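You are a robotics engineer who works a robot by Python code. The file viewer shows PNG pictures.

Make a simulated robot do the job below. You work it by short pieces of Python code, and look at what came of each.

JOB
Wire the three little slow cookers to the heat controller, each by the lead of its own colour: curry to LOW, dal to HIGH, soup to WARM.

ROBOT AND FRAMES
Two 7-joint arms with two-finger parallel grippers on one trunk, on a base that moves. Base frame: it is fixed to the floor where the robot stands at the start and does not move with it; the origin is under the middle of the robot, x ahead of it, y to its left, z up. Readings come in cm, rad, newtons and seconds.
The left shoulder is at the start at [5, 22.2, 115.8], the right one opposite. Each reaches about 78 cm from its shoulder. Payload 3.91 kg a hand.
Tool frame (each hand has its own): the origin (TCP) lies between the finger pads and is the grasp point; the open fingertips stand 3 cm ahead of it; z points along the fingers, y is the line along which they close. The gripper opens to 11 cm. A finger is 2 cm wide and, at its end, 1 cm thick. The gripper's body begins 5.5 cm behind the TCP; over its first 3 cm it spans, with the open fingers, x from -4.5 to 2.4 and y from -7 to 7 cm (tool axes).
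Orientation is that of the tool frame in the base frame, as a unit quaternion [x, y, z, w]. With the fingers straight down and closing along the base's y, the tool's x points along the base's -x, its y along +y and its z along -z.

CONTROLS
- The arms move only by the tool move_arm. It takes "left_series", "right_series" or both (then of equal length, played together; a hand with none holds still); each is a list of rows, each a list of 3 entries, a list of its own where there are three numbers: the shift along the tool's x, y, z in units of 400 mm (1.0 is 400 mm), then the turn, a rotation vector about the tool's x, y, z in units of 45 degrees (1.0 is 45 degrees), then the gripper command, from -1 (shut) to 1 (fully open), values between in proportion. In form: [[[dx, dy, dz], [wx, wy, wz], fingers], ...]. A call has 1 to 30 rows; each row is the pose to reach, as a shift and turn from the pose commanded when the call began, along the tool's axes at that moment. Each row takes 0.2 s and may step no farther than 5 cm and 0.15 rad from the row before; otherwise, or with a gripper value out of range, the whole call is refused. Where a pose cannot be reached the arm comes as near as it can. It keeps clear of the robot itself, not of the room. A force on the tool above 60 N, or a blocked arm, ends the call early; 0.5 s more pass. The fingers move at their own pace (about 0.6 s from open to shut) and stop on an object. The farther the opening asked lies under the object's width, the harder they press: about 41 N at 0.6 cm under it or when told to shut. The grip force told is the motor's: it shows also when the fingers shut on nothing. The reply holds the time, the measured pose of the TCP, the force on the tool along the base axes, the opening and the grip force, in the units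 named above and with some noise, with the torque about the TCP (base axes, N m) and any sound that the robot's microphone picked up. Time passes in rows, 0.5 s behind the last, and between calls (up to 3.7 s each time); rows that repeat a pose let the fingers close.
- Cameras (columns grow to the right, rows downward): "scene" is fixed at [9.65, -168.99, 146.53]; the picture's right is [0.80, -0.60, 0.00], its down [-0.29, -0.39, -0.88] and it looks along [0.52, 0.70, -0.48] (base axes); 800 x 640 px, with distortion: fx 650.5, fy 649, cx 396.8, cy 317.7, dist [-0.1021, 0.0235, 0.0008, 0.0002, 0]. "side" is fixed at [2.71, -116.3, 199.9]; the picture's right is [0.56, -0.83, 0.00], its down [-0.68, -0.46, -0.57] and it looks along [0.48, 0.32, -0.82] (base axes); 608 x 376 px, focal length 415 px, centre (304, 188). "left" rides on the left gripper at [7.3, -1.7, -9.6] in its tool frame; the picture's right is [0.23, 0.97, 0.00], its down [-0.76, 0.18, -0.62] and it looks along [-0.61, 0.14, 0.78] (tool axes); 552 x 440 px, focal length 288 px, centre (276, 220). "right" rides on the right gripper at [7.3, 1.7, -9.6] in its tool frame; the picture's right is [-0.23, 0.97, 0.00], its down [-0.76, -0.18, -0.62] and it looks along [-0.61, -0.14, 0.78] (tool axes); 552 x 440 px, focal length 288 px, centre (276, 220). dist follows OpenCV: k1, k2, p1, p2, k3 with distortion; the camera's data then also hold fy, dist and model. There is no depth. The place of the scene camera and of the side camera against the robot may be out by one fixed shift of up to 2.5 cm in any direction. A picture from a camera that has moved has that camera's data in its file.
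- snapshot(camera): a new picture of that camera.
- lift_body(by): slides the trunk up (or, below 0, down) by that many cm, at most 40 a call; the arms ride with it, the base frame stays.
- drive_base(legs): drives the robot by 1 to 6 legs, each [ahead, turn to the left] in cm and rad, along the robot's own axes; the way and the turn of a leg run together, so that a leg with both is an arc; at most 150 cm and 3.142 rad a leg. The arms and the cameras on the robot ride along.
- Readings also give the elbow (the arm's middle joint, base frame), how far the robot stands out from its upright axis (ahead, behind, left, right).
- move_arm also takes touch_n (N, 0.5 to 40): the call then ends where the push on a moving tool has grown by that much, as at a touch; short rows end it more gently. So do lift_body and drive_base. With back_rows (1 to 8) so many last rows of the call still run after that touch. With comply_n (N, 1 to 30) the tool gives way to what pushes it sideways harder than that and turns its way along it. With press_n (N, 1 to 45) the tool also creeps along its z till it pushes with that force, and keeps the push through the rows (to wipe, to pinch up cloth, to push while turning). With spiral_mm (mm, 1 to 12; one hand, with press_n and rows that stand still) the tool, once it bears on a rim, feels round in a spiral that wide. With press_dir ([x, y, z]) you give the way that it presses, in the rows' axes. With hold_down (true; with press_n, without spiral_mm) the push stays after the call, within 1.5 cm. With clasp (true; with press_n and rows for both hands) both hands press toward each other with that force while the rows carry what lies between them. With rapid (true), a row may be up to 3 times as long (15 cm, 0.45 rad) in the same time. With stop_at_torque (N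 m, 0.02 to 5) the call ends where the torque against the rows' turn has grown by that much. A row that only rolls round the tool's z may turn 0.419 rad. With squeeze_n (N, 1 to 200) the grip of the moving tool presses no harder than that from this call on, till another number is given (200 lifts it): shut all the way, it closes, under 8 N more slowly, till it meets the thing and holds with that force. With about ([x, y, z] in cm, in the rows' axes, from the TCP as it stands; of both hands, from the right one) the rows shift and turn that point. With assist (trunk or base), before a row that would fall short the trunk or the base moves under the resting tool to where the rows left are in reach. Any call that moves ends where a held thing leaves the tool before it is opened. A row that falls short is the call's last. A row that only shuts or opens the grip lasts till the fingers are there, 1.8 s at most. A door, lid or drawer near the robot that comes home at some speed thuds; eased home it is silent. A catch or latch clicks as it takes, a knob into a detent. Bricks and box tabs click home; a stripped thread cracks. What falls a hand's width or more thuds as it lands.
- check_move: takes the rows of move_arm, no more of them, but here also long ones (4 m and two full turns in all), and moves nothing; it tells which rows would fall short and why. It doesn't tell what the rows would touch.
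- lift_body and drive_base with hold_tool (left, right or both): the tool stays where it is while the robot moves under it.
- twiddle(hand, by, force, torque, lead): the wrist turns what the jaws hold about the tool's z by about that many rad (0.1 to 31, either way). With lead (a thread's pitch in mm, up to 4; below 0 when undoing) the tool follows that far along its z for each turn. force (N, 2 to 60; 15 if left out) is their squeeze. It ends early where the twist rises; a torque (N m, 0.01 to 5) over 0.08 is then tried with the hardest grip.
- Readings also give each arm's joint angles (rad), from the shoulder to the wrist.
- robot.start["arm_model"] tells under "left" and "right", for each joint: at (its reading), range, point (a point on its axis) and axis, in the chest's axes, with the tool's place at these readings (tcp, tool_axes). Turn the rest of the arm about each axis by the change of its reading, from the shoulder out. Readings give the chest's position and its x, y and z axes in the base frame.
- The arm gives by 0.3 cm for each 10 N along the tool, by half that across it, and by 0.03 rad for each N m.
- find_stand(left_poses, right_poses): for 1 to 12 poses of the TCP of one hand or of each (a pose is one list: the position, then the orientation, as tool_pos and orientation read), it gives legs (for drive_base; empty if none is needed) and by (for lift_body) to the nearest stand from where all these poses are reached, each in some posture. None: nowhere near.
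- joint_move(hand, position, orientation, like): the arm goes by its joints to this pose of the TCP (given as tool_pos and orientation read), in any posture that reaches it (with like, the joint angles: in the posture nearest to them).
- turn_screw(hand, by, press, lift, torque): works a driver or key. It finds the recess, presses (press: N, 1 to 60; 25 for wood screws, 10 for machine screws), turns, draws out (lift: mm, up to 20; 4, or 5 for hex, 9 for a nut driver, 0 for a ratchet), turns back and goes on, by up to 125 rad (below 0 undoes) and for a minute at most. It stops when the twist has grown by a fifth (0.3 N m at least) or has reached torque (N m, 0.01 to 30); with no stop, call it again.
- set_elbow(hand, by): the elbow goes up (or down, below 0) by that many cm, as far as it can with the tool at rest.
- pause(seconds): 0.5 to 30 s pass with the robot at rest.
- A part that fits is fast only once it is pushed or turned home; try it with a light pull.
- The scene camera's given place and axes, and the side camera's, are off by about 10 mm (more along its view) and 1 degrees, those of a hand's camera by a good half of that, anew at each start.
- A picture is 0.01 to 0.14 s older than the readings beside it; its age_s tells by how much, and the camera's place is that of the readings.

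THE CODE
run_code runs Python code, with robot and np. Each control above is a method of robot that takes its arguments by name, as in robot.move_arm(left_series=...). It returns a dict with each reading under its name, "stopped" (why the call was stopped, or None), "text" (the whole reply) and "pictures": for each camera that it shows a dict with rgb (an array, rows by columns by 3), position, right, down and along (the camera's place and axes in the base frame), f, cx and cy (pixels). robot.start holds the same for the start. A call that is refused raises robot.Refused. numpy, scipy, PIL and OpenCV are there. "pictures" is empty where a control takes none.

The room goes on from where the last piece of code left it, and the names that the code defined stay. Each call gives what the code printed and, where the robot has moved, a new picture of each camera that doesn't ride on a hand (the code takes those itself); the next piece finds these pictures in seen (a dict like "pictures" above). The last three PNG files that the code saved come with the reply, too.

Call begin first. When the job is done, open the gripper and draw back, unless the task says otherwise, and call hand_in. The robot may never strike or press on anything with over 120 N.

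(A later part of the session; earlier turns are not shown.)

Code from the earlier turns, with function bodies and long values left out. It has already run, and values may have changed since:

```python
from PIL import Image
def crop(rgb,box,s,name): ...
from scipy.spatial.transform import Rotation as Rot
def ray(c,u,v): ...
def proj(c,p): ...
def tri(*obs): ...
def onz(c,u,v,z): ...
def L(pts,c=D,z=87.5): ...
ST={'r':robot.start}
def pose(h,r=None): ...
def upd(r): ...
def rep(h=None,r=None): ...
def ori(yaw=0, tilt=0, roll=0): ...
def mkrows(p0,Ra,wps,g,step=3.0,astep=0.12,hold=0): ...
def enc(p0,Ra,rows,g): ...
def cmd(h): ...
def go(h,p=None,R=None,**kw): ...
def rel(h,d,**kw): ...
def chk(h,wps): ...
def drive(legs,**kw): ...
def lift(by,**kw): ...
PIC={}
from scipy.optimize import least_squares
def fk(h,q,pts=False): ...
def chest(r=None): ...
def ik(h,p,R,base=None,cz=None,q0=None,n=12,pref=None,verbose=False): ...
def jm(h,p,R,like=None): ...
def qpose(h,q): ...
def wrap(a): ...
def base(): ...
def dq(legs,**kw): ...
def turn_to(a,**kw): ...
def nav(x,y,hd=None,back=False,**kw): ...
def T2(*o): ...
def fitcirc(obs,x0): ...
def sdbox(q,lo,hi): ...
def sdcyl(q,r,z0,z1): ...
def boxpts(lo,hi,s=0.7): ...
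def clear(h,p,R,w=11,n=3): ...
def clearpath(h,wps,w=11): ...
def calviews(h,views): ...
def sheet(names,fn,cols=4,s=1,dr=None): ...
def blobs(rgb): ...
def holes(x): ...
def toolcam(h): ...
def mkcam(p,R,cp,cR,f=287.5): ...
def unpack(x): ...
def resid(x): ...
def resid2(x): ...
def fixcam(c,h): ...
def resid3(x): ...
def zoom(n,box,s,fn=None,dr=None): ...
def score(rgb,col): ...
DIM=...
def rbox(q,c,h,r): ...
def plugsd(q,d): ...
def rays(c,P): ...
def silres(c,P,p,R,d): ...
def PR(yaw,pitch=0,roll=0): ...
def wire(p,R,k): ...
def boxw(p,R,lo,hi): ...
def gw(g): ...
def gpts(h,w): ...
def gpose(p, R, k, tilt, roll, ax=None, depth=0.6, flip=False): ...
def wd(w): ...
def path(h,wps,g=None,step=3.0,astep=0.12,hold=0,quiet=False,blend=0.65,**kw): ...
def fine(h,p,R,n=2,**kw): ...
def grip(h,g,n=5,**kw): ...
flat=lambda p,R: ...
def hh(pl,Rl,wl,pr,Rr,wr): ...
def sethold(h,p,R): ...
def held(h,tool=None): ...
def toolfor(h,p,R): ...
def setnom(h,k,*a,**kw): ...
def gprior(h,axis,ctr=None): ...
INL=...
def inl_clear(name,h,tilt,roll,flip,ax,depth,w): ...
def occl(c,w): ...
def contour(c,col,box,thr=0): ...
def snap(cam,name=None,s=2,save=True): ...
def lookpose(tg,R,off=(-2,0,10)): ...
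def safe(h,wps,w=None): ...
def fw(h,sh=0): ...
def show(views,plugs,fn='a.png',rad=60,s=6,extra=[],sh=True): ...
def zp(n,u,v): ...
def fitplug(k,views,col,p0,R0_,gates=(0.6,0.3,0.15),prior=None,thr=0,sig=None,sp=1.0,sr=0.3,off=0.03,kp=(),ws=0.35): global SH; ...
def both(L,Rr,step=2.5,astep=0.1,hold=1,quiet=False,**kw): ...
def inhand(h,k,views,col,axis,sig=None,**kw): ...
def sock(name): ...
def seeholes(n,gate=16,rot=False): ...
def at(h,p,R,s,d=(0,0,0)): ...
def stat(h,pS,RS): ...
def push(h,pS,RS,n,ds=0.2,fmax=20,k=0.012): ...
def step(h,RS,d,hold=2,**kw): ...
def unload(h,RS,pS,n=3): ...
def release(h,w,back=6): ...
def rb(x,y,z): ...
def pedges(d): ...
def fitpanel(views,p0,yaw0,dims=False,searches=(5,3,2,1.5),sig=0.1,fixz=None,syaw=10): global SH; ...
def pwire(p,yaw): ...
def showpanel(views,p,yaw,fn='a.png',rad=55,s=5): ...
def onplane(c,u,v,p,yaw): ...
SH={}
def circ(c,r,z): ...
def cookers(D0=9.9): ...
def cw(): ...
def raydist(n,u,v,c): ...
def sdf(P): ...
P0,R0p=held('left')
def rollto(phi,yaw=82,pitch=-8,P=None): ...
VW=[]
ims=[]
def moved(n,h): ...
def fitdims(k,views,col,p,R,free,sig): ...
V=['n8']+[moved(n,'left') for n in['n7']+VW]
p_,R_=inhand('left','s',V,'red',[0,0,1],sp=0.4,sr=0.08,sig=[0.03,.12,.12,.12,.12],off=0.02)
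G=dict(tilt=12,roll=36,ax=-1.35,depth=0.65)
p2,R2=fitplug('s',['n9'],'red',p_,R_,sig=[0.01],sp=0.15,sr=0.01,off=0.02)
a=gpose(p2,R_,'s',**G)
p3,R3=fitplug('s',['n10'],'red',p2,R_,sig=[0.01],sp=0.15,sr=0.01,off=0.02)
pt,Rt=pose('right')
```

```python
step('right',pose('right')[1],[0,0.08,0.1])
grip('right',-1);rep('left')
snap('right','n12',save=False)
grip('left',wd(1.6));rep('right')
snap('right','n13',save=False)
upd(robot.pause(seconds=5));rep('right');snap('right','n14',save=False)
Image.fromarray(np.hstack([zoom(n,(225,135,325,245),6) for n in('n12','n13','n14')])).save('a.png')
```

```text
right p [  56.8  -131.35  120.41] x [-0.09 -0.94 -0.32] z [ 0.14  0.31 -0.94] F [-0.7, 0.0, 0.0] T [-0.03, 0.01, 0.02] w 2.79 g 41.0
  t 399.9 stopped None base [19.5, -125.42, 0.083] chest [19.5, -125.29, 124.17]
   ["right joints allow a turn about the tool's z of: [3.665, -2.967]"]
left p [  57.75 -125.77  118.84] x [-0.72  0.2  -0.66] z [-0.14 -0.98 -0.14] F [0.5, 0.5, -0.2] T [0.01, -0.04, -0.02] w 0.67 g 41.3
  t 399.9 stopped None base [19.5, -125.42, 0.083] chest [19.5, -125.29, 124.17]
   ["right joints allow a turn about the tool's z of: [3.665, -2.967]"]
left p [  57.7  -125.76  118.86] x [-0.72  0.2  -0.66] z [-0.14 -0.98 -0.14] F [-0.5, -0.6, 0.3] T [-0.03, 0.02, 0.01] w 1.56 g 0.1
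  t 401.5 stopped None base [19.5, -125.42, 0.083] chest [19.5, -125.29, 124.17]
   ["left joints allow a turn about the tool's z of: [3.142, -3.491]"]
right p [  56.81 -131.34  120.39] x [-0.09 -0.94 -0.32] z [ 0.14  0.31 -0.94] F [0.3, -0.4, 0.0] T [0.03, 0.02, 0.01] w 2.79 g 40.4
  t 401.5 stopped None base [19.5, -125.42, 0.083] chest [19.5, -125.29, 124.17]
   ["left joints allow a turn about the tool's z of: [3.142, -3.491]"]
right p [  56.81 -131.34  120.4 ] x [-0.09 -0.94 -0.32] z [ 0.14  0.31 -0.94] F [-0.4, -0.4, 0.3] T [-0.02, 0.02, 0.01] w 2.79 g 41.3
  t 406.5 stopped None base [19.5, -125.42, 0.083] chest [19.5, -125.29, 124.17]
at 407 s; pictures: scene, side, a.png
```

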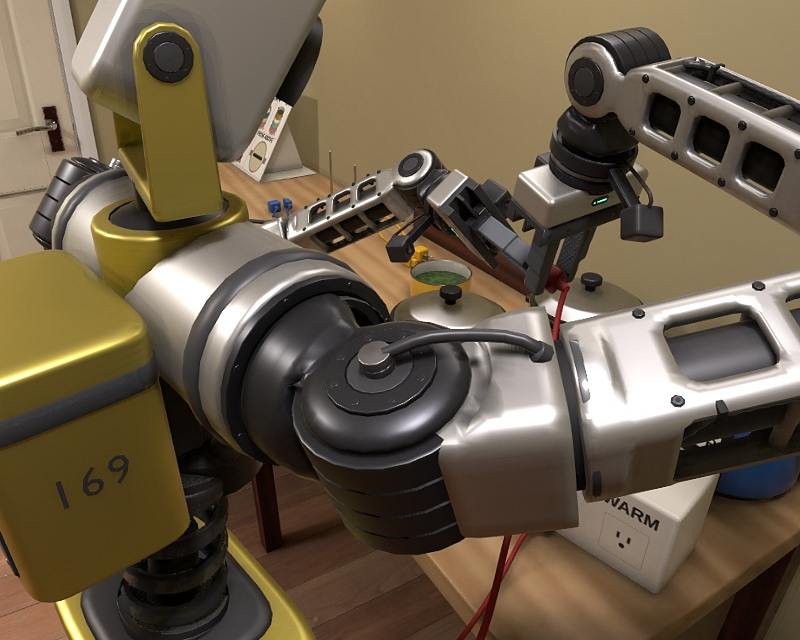

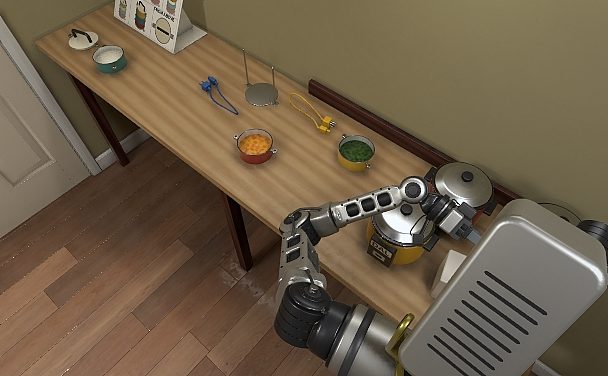

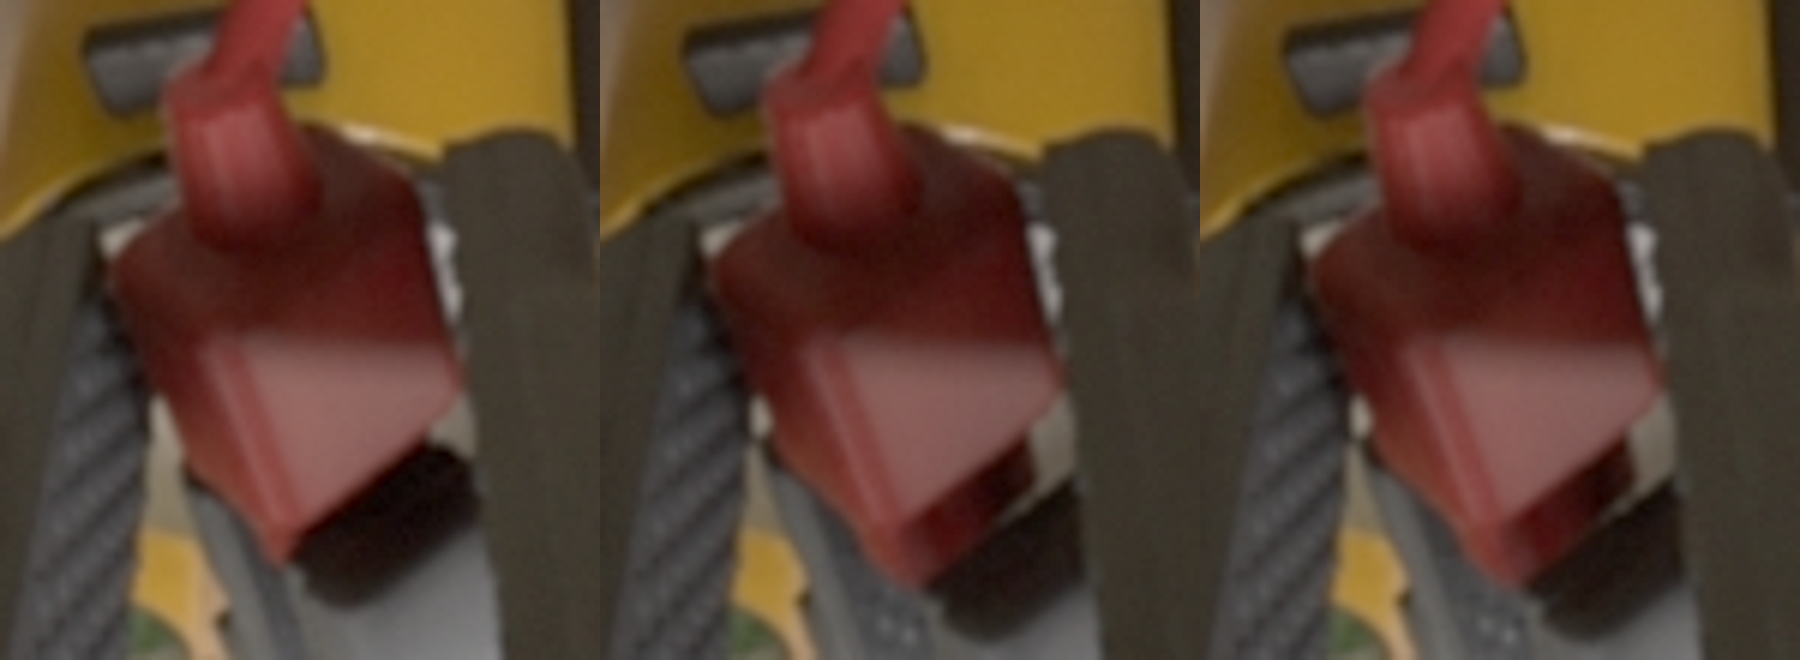

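```python
sethold('right',*held('left'))
p,R=cmd('left');go('left',p-R.apply([0,0,3]),R,step=0.6,quiet=True)
go('left',p-R.apply([0,0,4]),R,g=wd(7),hold=2,quiet=True);snap('left','o1',save=False)
pp,RR=held('right')
b2=gpose(pp,RR,'s',-70,-25,ax=0.9,depth=0.5);wp=[(b2[0]-b2[1].apply([0,0,6]),b2[1])];print(safe('left',wp));r=chk('left',wp)
if safe('left',wp)[1][0]>1.5: path('left',wp,hold=1,quiet=True)
snap('left','o2',save=False);snap('right','o3',save=False)
def dprior(h):
    pt,Rt=pose(h);y=Rt.apply([0,1,0])
    return lambda p,R:np.r_[(R.apply([1,0,0])@y)/0.012,((p+R.apply([-1.3,0,0])-pt)@y)/0.04]
pn,Rn=held('right')
p_,R_=fitplug('s',['o3','o1','o2'],'red',pn,Rn,prior=dprior('right'),sig=[0.02,.12,.12],sp=0.25,sr=0.03,off=0.02)
print(Rn.inv().apply(p_-pn),np.degrees((Rn.inv()*R_).as_rotvec()))
show(['o3','o1','o2'],[(p_,R_,'s')],rad=50,s=6)
```

```text
((12.26, 'body', 'dal'), (5.16, 'fing', 'body'))
every row is in reach
s p [  57.28 -129.25  118.39] ypr [ 83.5  -7.2 -41.3] n [130, 48, 49] mean/rms 0.026 0.042 shifts [-0.   -0.    0.   -0.01 -0.03 -0.01  0.03  0.05 -0.  ] kp []
[-0.08 -0.21 -0.09] [ 1.17 -0.49 -0.07]
at 411 s; pictures: scene, side, a.png
```

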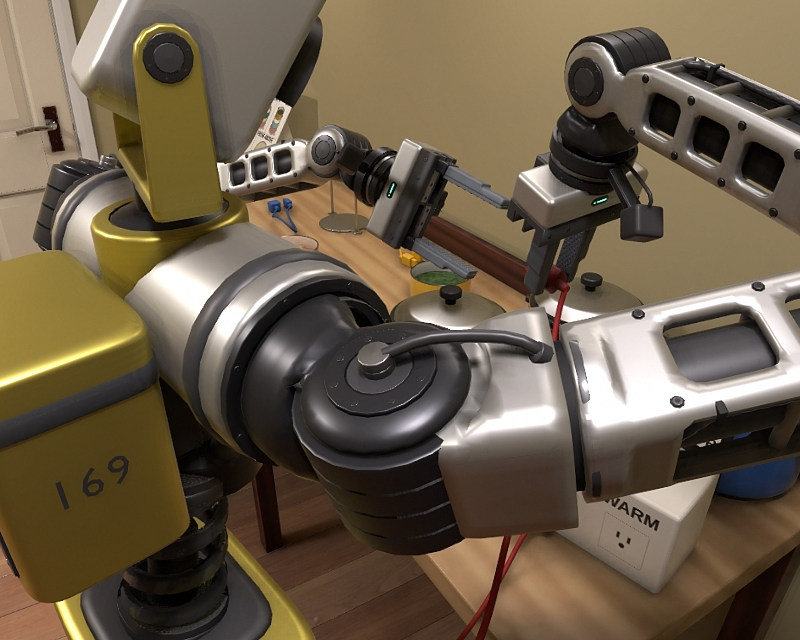

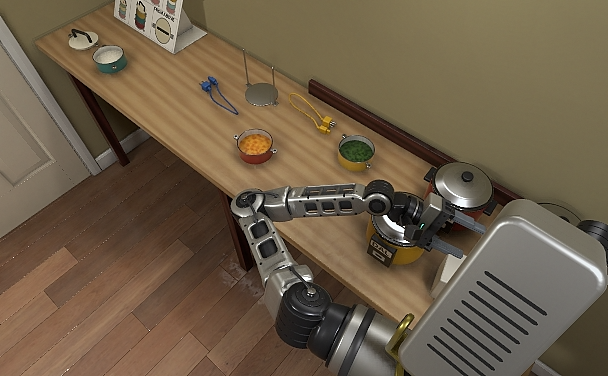

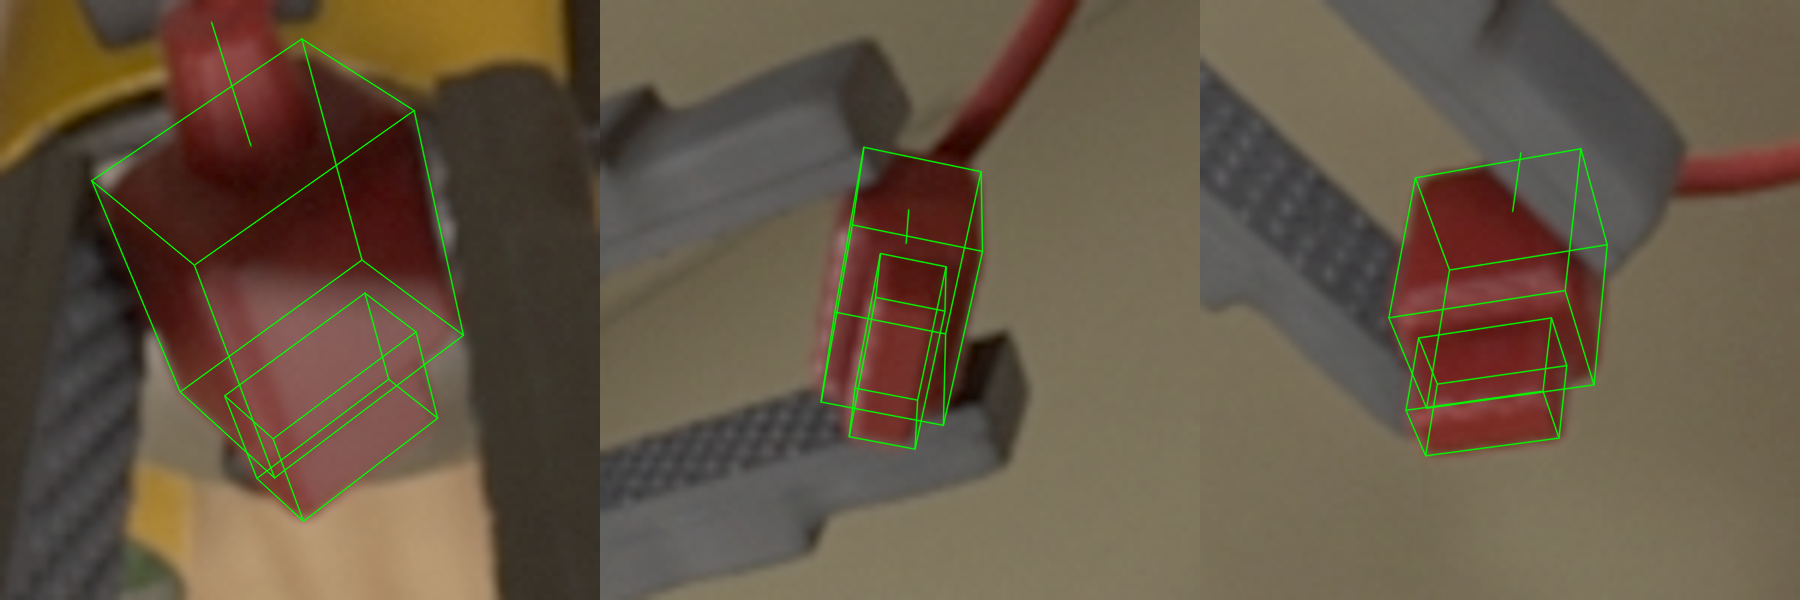

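```python
sethold('right',p_,R_)
pS,RS=INL['curry'][0],PR(INL['curry'][1])
def pl(h,d,dyaw=0,dpitch=0,droll=0): return toolfor(h,pS+RS.apply(d),RS*PR(dyaw,dpitch,droll))
def plugclear(h,k,tool):
    p,R=held(h,tool);d=DIM[k]
    P=np.vstack([boxpts([-2.6,-1.15,-0.8],[0,1.15,0.8],.4),boxpts([-3.85,-.4,-.4],[-2.6,.4,.4],.4)]+([boxpts([0,-.85,-.35],[1.22,.85,.35],.4)] if k=='s' else []))
    return min((round(float(v.min()),2),o) for o,v in sdf(R.apply(P)+p).items())
for d in([-2.5,-3,16],[-2.2,-3,10],[-2,-2.5,6],[-1.8,-2,3],[-1.7,-1.5,1.5],[-1.6,-1,0.5],[-1.5,-0.5,0],[-1.45,0,0],[-1,0,0],[0,0,0]):
    t=pl('right',d);print(d,clear('right',*t,2.79,4),plugclear('right','s',t))
ik('right',*pl('right',[0,0,0]),verbose=True,n=0,q0=ST['r']['right_joint angles'])
```

```text
[-2.5, -3, 16] [(7.44, 'fing', 'dal'), (7.53, 'fing', 'curry'), (9.11, 'fing', 'ctl'), (12.02, 'body', 'ctl')] (7.14, 'dal')
[-2.2, -3, 10] [(2.88, 'fing', 'dal'), (3.37, 'fing', 'curry'), (5.87, 'fing', 'ctl'), (6.14, 'body', 'ctl')] (2.69, 'curry')
[-2, -2.5, 6] [(1.49, 'fing', 'dal'), (2.29, 'fing', 'curry'), (2.64, 'body', 'ctl'), (4.65, 'fing', 'ctl')] (0.78, 'curry')
[-1.8, -2, 3] [(1.24, 'fing', 'dal'), (1.57, 'body', 'ctl'), (2.07, 'fing', 'curry'), (3.18, 'cam', 'ctl')] (0.58, 'curry')
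[-1.7, -1.5, 1.5] [(0.93, 'fing', 'dal'), (1.2, 'body', 'ctl'), (1.91, 'cam', 'ctl'), (1.97, 'fing', 'curry')] (0.48, 'curry')
[-1.6, -1, 0.5] [(0.65, 'fing', 'dal'), (1.04, 'body', 'ctl'), (1.39, 'cam', 'ctl'), (1.45, 'body', 'dal')] (0.38, 'curry')
[-1.5, -0.5, 0] [(0.38, 'fing', 'dal'), (0.81, 'body', 'dal'), (1.08, 'body', 'ctl'), (1.28, 'cam', 'ctl')] (0.28, 'curry')
[-1.45, 0, 0] [(0.09, 'fing', 'dal'), (0.58, 'body', 'dal'), (1.23, 'body', 'ctl'), (1.57, 'body', 'curry')] (0.23, 'curry')
[-1, 0, 0] [(0.45, 'fing', 'dal'), (0.74, 'body', 'dal'), (1.27, 'fing', 'curry'), (1.46, 'body', 'curry')] (-0.22, 'curry')
[0, 0, 0] [(0.27, 'fing', 'curry'), (0.6, 'body', 'curry'), (0.98, 'body', 'dal'), (1.27, 'fing', 'dal')] (-1.22, 'curry')
   0.0008 [ 1.05  0.22 -1.25  1.2   1.15 -0.92  1.09] elbow [  52.52 -149.41  110.03]
at 411 s; pictures: none, as the robot has not moved
```

```python
p,R=cmd('left')
path('left',[(p+[0,8,3],R),([60,-100,124],ori(60,-20)),([56,-92,120],ori(0,0))],quiet=True);rep('left')
t1=toolfor('right',[55,-119,114],PR(20,0,-20));t2=toolfor('right',[58,-117.5,110],PR(0,0,-5));t3=pl('right',[-8,-3,16]);t4=pl('right',[-2.5,-3,14])
wp=[t1,t2,t3,t4];print(safe('right',wp));r=chk('right',wp)
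```

```text
left p [ 55.85 -91.98 119.97] x [-1.  0. -0.] z [ 0.  0. -1.] F [0.0, 0.0, 0.0] T [-0.01, -0.01, -0.01] w 7.04 g 0.1
  t 416.4 stopped None base [19.5, -125.42, 0.083] chest [19.47, -125.27, 124.2]
   ["left joints allow a turn about the tool's z of: [3.665, -2.269]"]
((5.83, 'fing', 'dal'), (18.71, 'body', 'body'))
every row is in reach
at 416 s; pictures: scene, side
```

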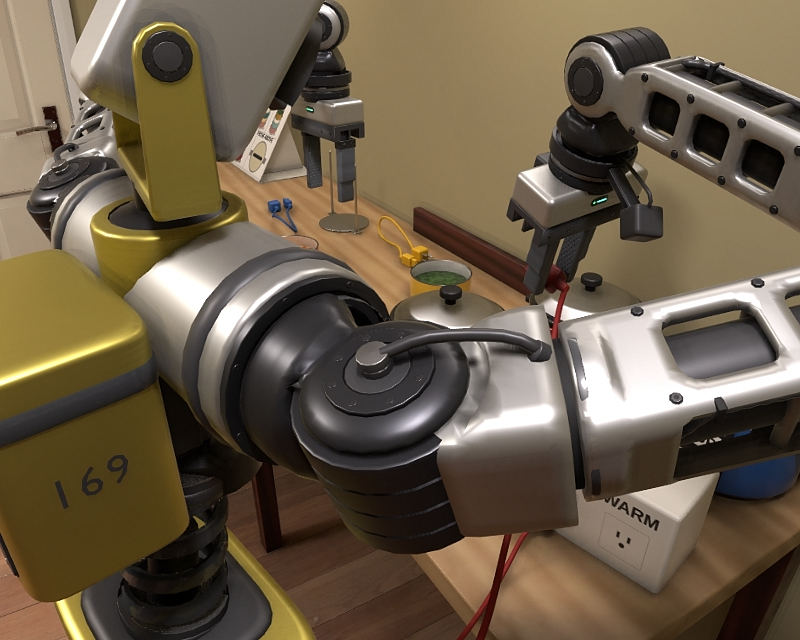

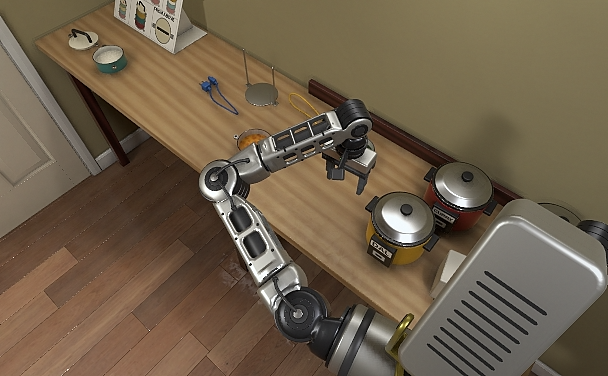

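```python
path('right',wp[:2],step=1.5,astep=0.08,hold=1)
snap('right','w1')
wl=[lookpose([58,-122,92],ori(-70,20),(-4,0,22))];print(wl[0][0],safe('left',wl))
if safe('left',wl)[1][0]>3: path('left',wl,hold=1,quiet=True)
snap('left','w2')
```

```text
right p [  56.04 -118.67  111.84] x [-0.98  0.11 -0.17] z [ 0.21  0.49 -0.85] F [-1.0, -0.1, -0.7] T [-0.08, 0.03, 0.01] w 2.79 g 41.3
  t 421.0 stopped None base [19.5, -125.42, 0.083] chest [19.46, -125.32, 124.26]
   ["right joints allow a turn about the tool's z of: [1.222, -4.887]"]
[  54.14 -111.4   111.31] ((7.21, 'fing', 'dal'), (2.44, 'body', 'body'))
at 421 s; pictures: scene, side, w1.png, w2.png
```

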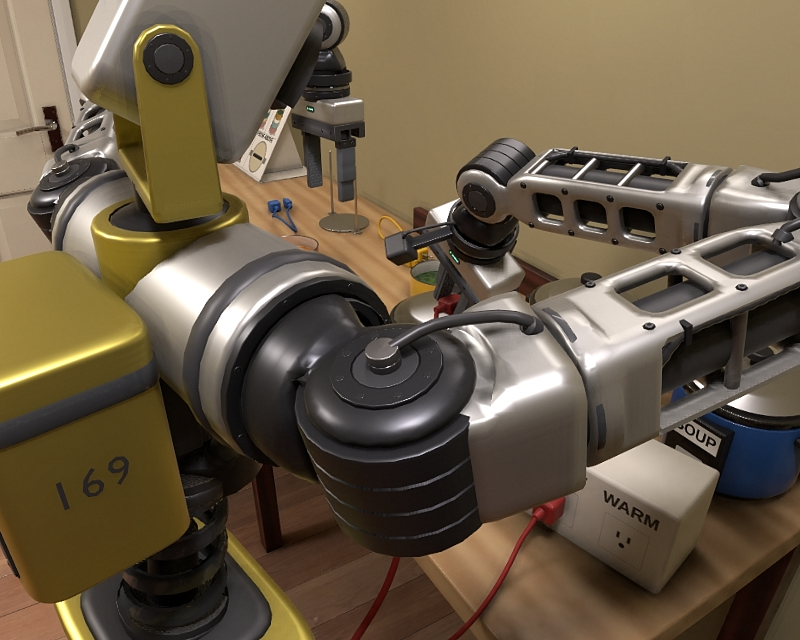

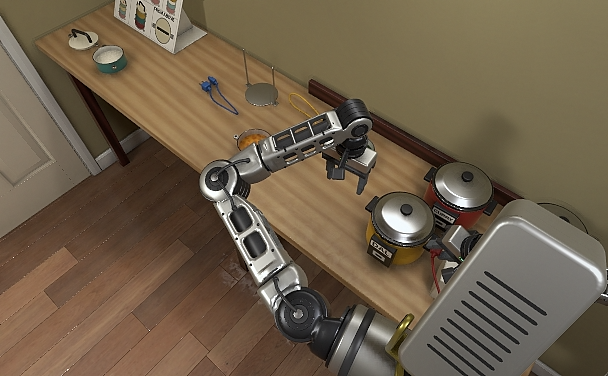

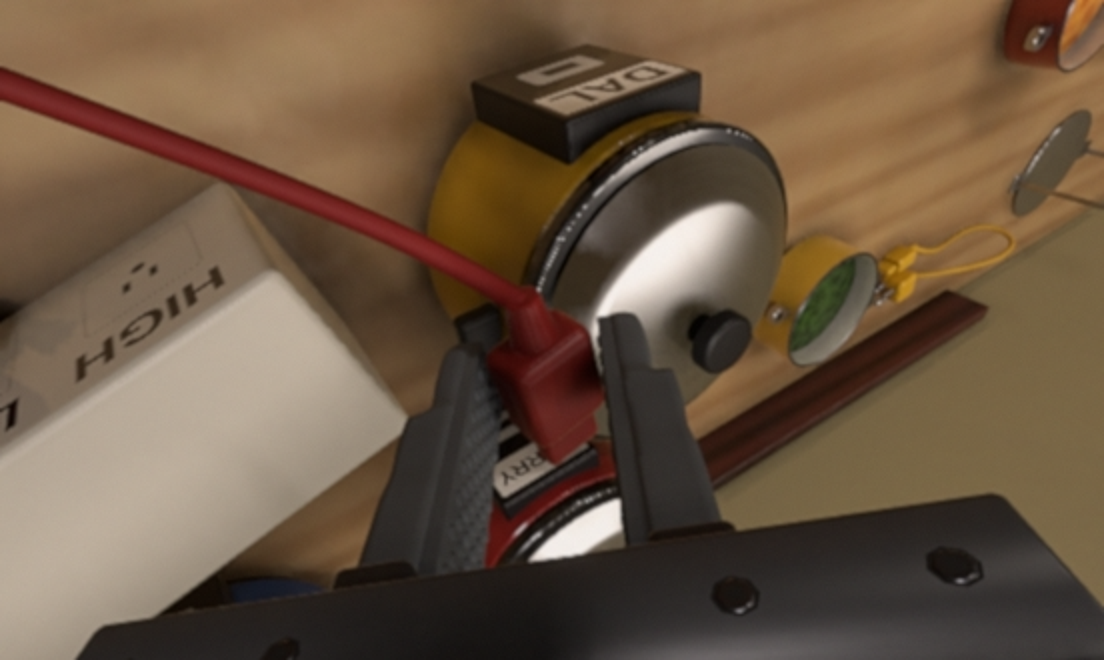

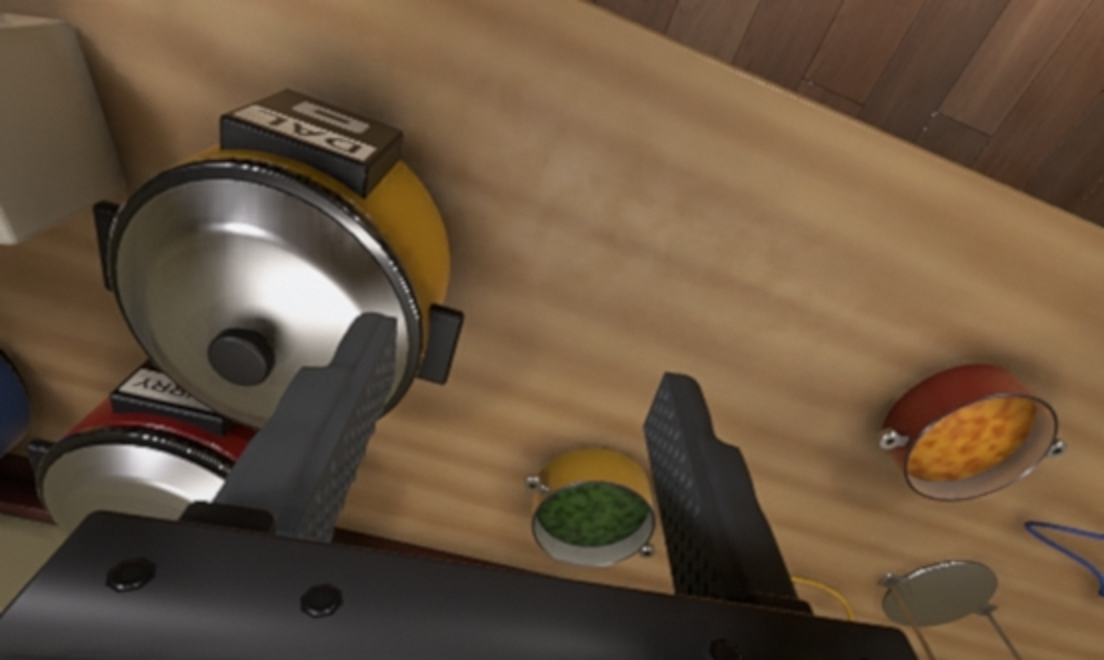

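```python
go('left',[54,-78,122],ori(0,0),quiet=True)
ta=toolfor('right',[56,-100,110],PR(15,0,5));tb=toolfor('right',[57,-116,104],PR(0,0,0))
print(safe('right',[ta,tb]));r=chk('right',[ta,tb])
if 'every' in r['text']:
    path('right',[ta],step=1.5,astep=0.08,hold=2);snap('right','w1')
    path('right',[toolfor('right',[56,-110,108],PR(5,0,0)),tb],step=1.5,astep=0.08,hold=2);snap('right','w2')
```

```text
((5.46, 'fing', 'dal'), (17.5, 'fing', 'fing'))
every row is in reach
right p [  54.38 -101.78  111.71] x [-0.98 -0.13 -0.15] z [ 0.03  0.66 -0.75] F [-0.1, -1.2, -0.5] T [0.03, 0.0, 0.01] w 2.79 g 41.2
  t 425.4 stopped None base [19.5, -125.42, 0.083] chest [19.44, -125.3, 124.19]
   ["right joints allow a turn about the tool's z of: [1.396, -4.538]"]
right p [  55.06 -117.35  105.86] x [-0.98  0.12 -0.17] z [ 0.21  0.56 -0.8 ] F [-0.2, 1.3, 0.1] T [0.04, -0.01, 0.03] w 2.79 g 41.3
  t 428.3 stopped None base [19.5, -125.42, 0.083] chest [19.39, -125.28, 124.13]
   ["right joints allow a turn about the tool's z of: [1.92, -6.283]"]
at 428 s; pictures: scene, side, w1.png, w2.png
```

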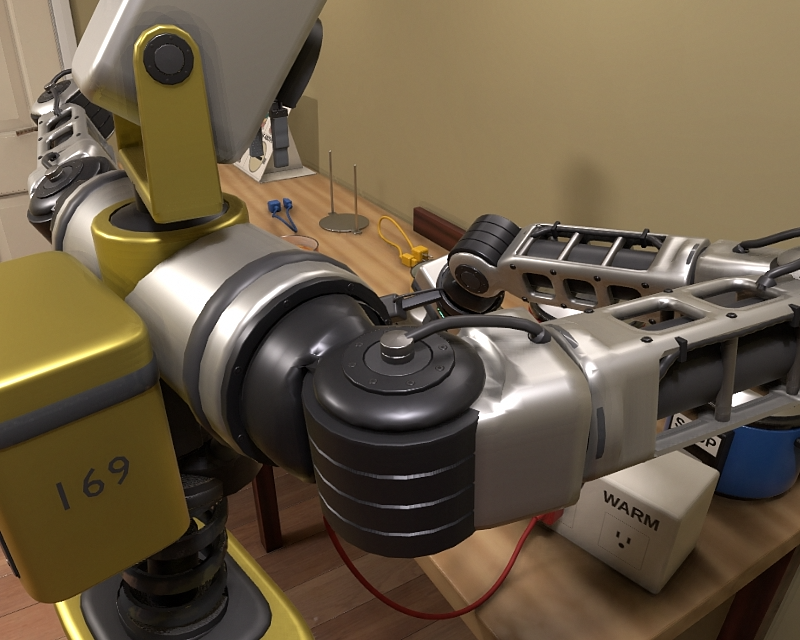

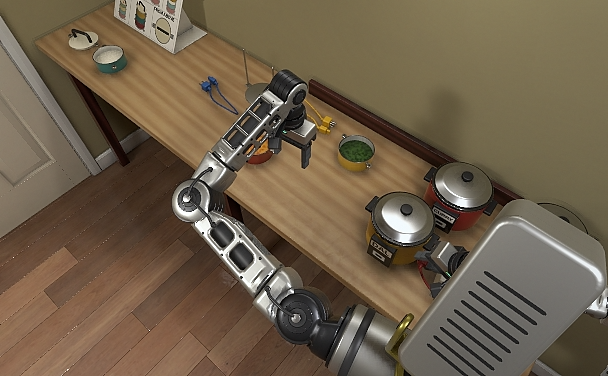

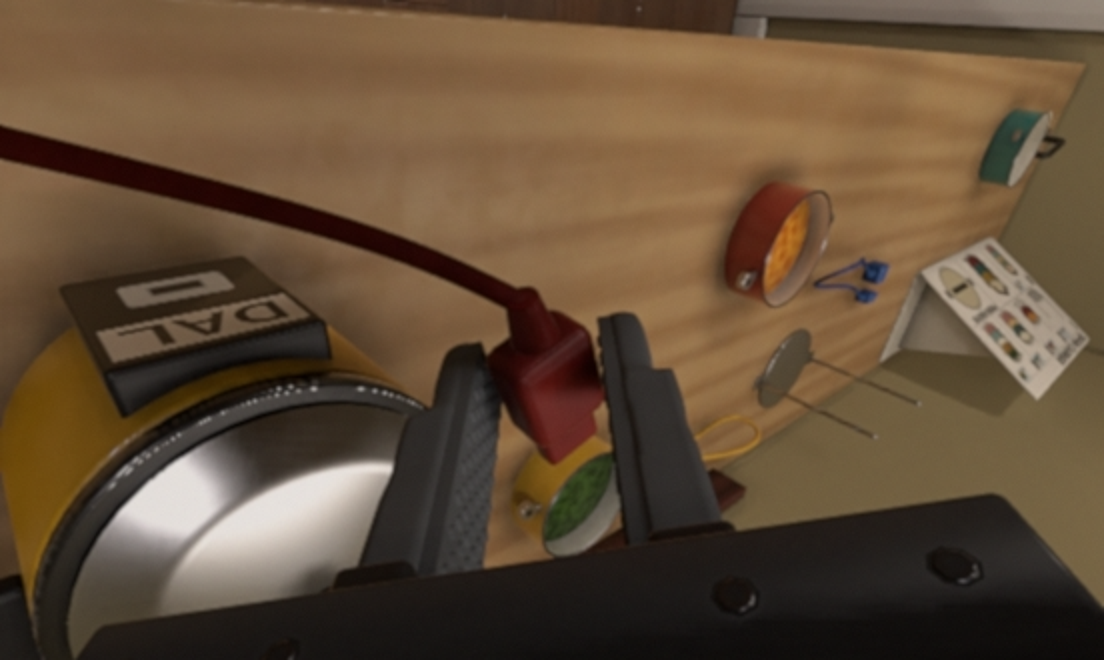

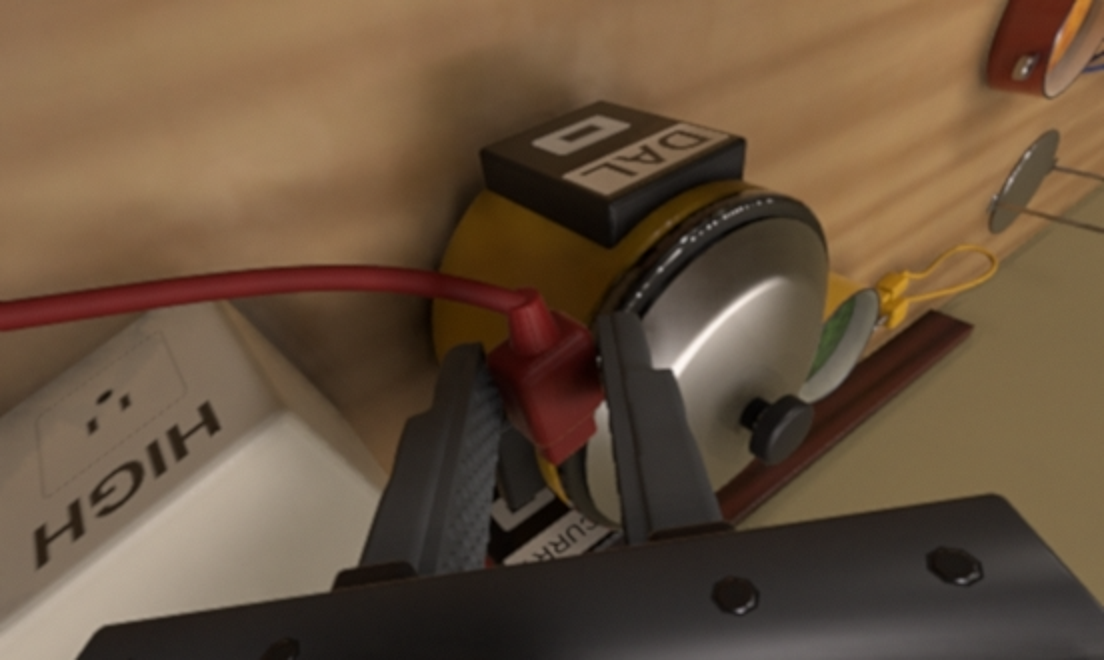

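```python
wp=[toolfor('right',[66,-118.3,103],PR(-2,0,0)),pl('right',[-2.4,-3,10.5])];print(safe('right',wp))
path('right',wp,step=1.2,astep=0.08,hold=1,touch_n=6)
snap('right','w3');fitpanel(['w3'],pS,INL['curry'][1],searches=(3,2,1.5),sig=0.15,syaw=0.1) if 0 else None
go('right',*pl('right',[-2,-2.5,5.5]),step=0.6,hold=1,touch_n=4)
snap('right','w4')
SH={};showpanel(['w3','w4'],pS,INL['curry'][1],rad=70,s=5)
```

```text
((2.6, 'fing', 'ctl'), (34.32, 'fing', 'body'))
right p [  71.76 -118.72  103.79] x [-0.97  0.2  -0.17] z [ 0.25  0.55 -0.8 ] F [-0.7, -0.4, -0.1] T [0.0, 0.04, -0.02] w 2.79 g 41.3
  t 435.5 stopped None base [19.5, -125.42, 0.083] chest [19.49, -125.32, 124.25]
   ["right joints allow a turn about the tool's z of: [1.571, -4.363]"]
right p [  72.45 -118.3    98.8 ] x [-0.97  0.19 -0.16] z [ 0.24  0.54 -0.8 ] F [0.0, 1.3, -0.5] T [-0.01, 0.0, 0.04] w 2.79 g 40.7
  t 438.4 stopped None base [19.5, -125.42, 0.083] chest [19.48, -125.32, 124.24]
   ["right joints allow a turn about the tool's z of: [1.745, -4.363]"]
at 438 s; pictures: scene, side, w3.png, w4.png, a.png
```

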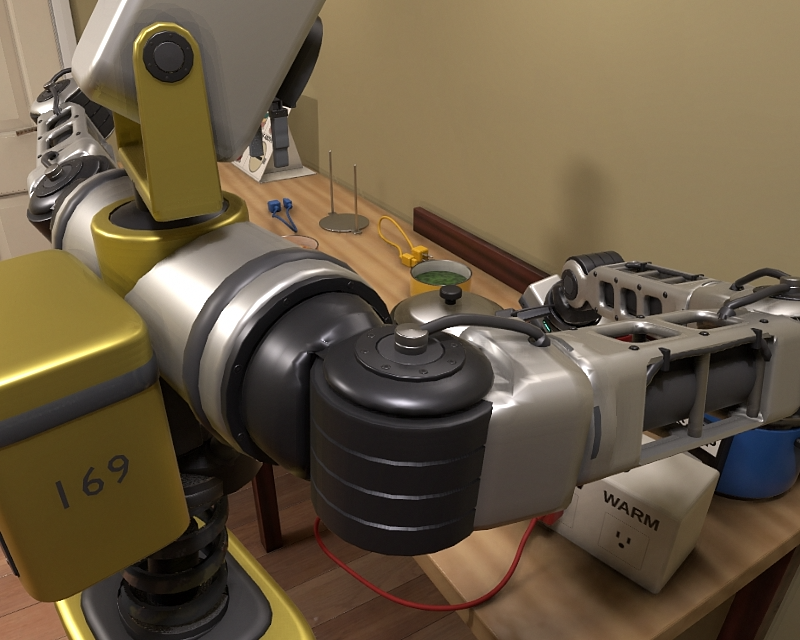

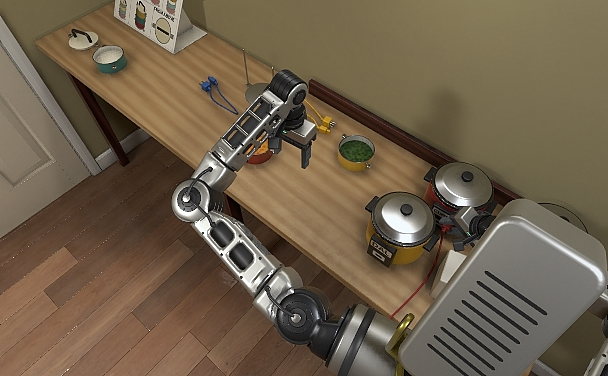

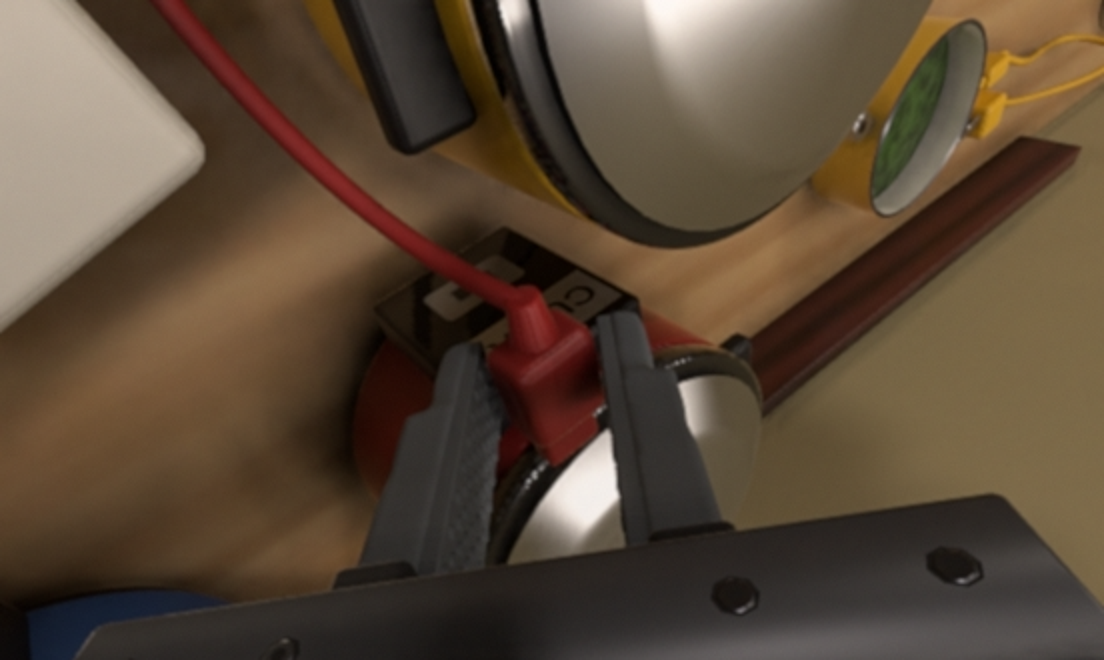

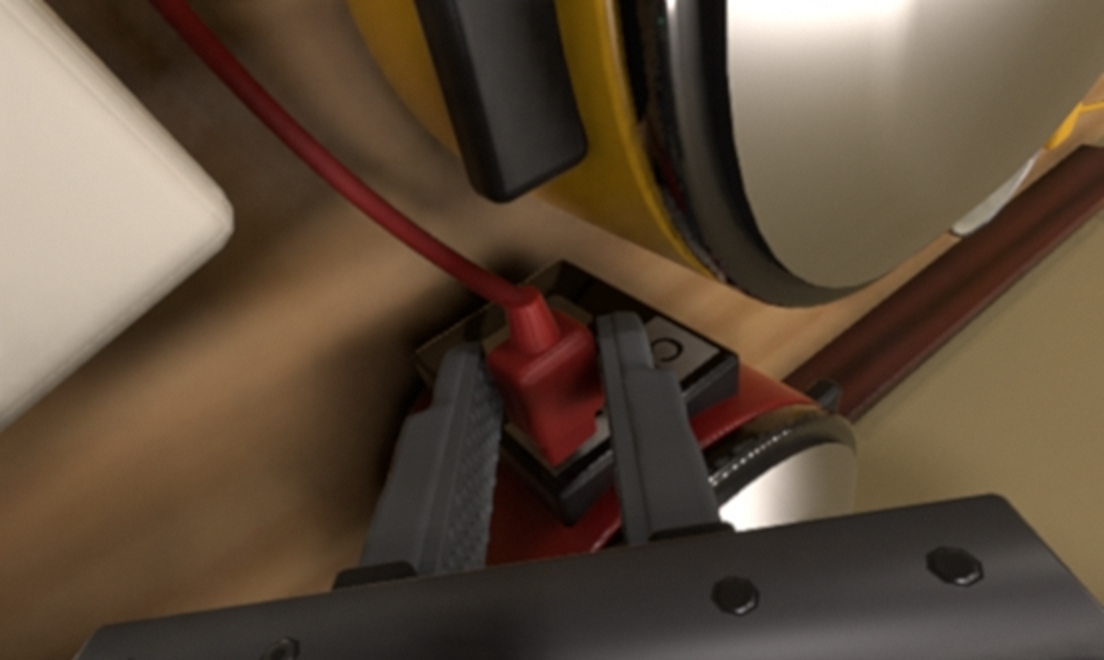

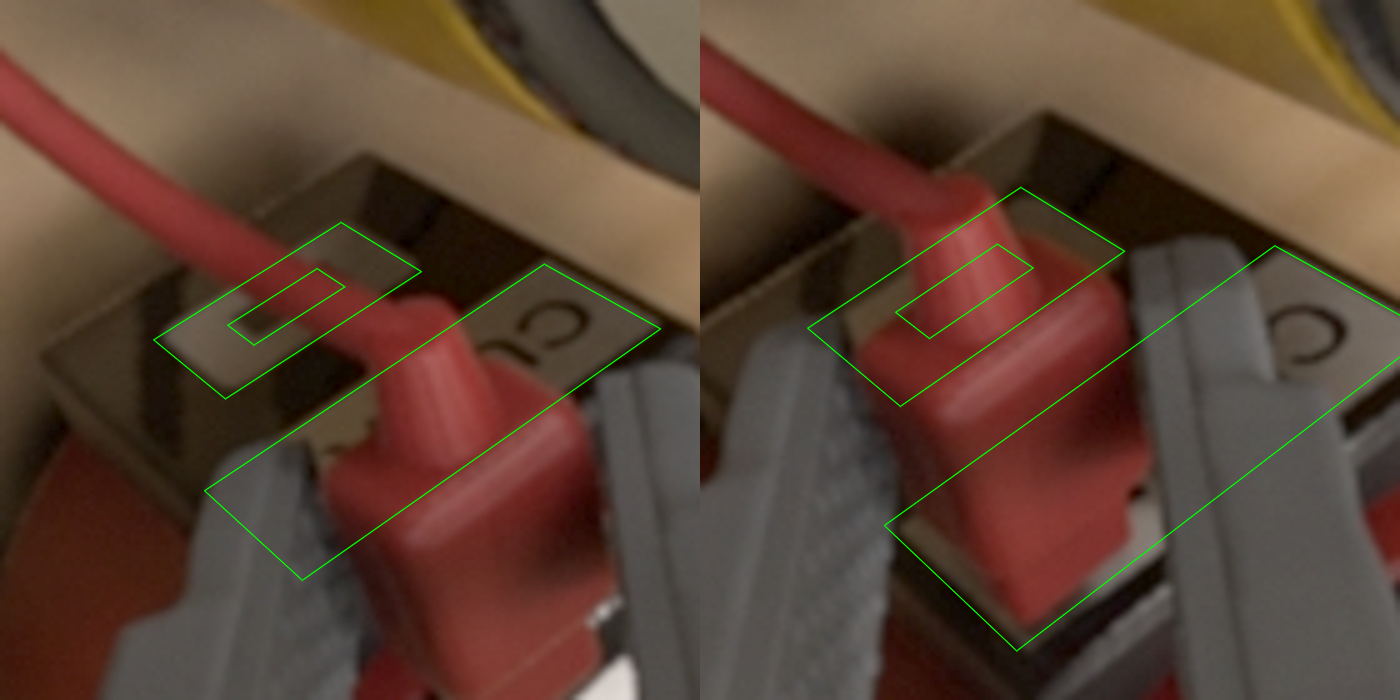

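```python
r=path('right',[pl('right',[-1.8,-2,3]),pl('right',[-1.7,-1.4,1.2],2),pl('right',[-1.6,-0.7,0.2],3)],step=0.4,hold=1,touch_n=3,quiet=True);stat('right',pS,RS)
snap('right','w5',save=False)
if not r['stopped']:
    print(clear('right',*pl('right',[-1.55,-0.06,0],3),2.79))
    go('right',*pl('right',[-1.55,-0.06,0],3),step=0.2,hold=1,touch_n=3,quiet=True);stat('right',pS,RS)
snap('right','w6')
Image.fromarray(np.hstack([zoom(n,(205,150,355,300),6,dr=[(pwire(pS,INL['curry'][1]),(0,255,0)),(wire(*held('right',PIC[n]['tool']),'s'),(0,255,255))]) for n in('w5','w6')])).save('a.png')
```

```text
rel [-1.61 -0.63  0.14] rot [-0.1  0.1  2.9] F [ 0.1 -0.5  0.5] T [0.02 0.02 0.  ] w 2.79 None []
[(0.04, 'fing', 'dal'), (0.75, 'body', 'dal'), (1.16, 'cam', 'ctl')]
rel [-1.63  0.01  0.09] rot [-0.1  0.1  2.9] F [-0.2 -0.4  0.5] T [ 0.   -0.01 -0.02] w 2.79 None []
at 443 s; pictures: scene, side, w6.png, a.png
```

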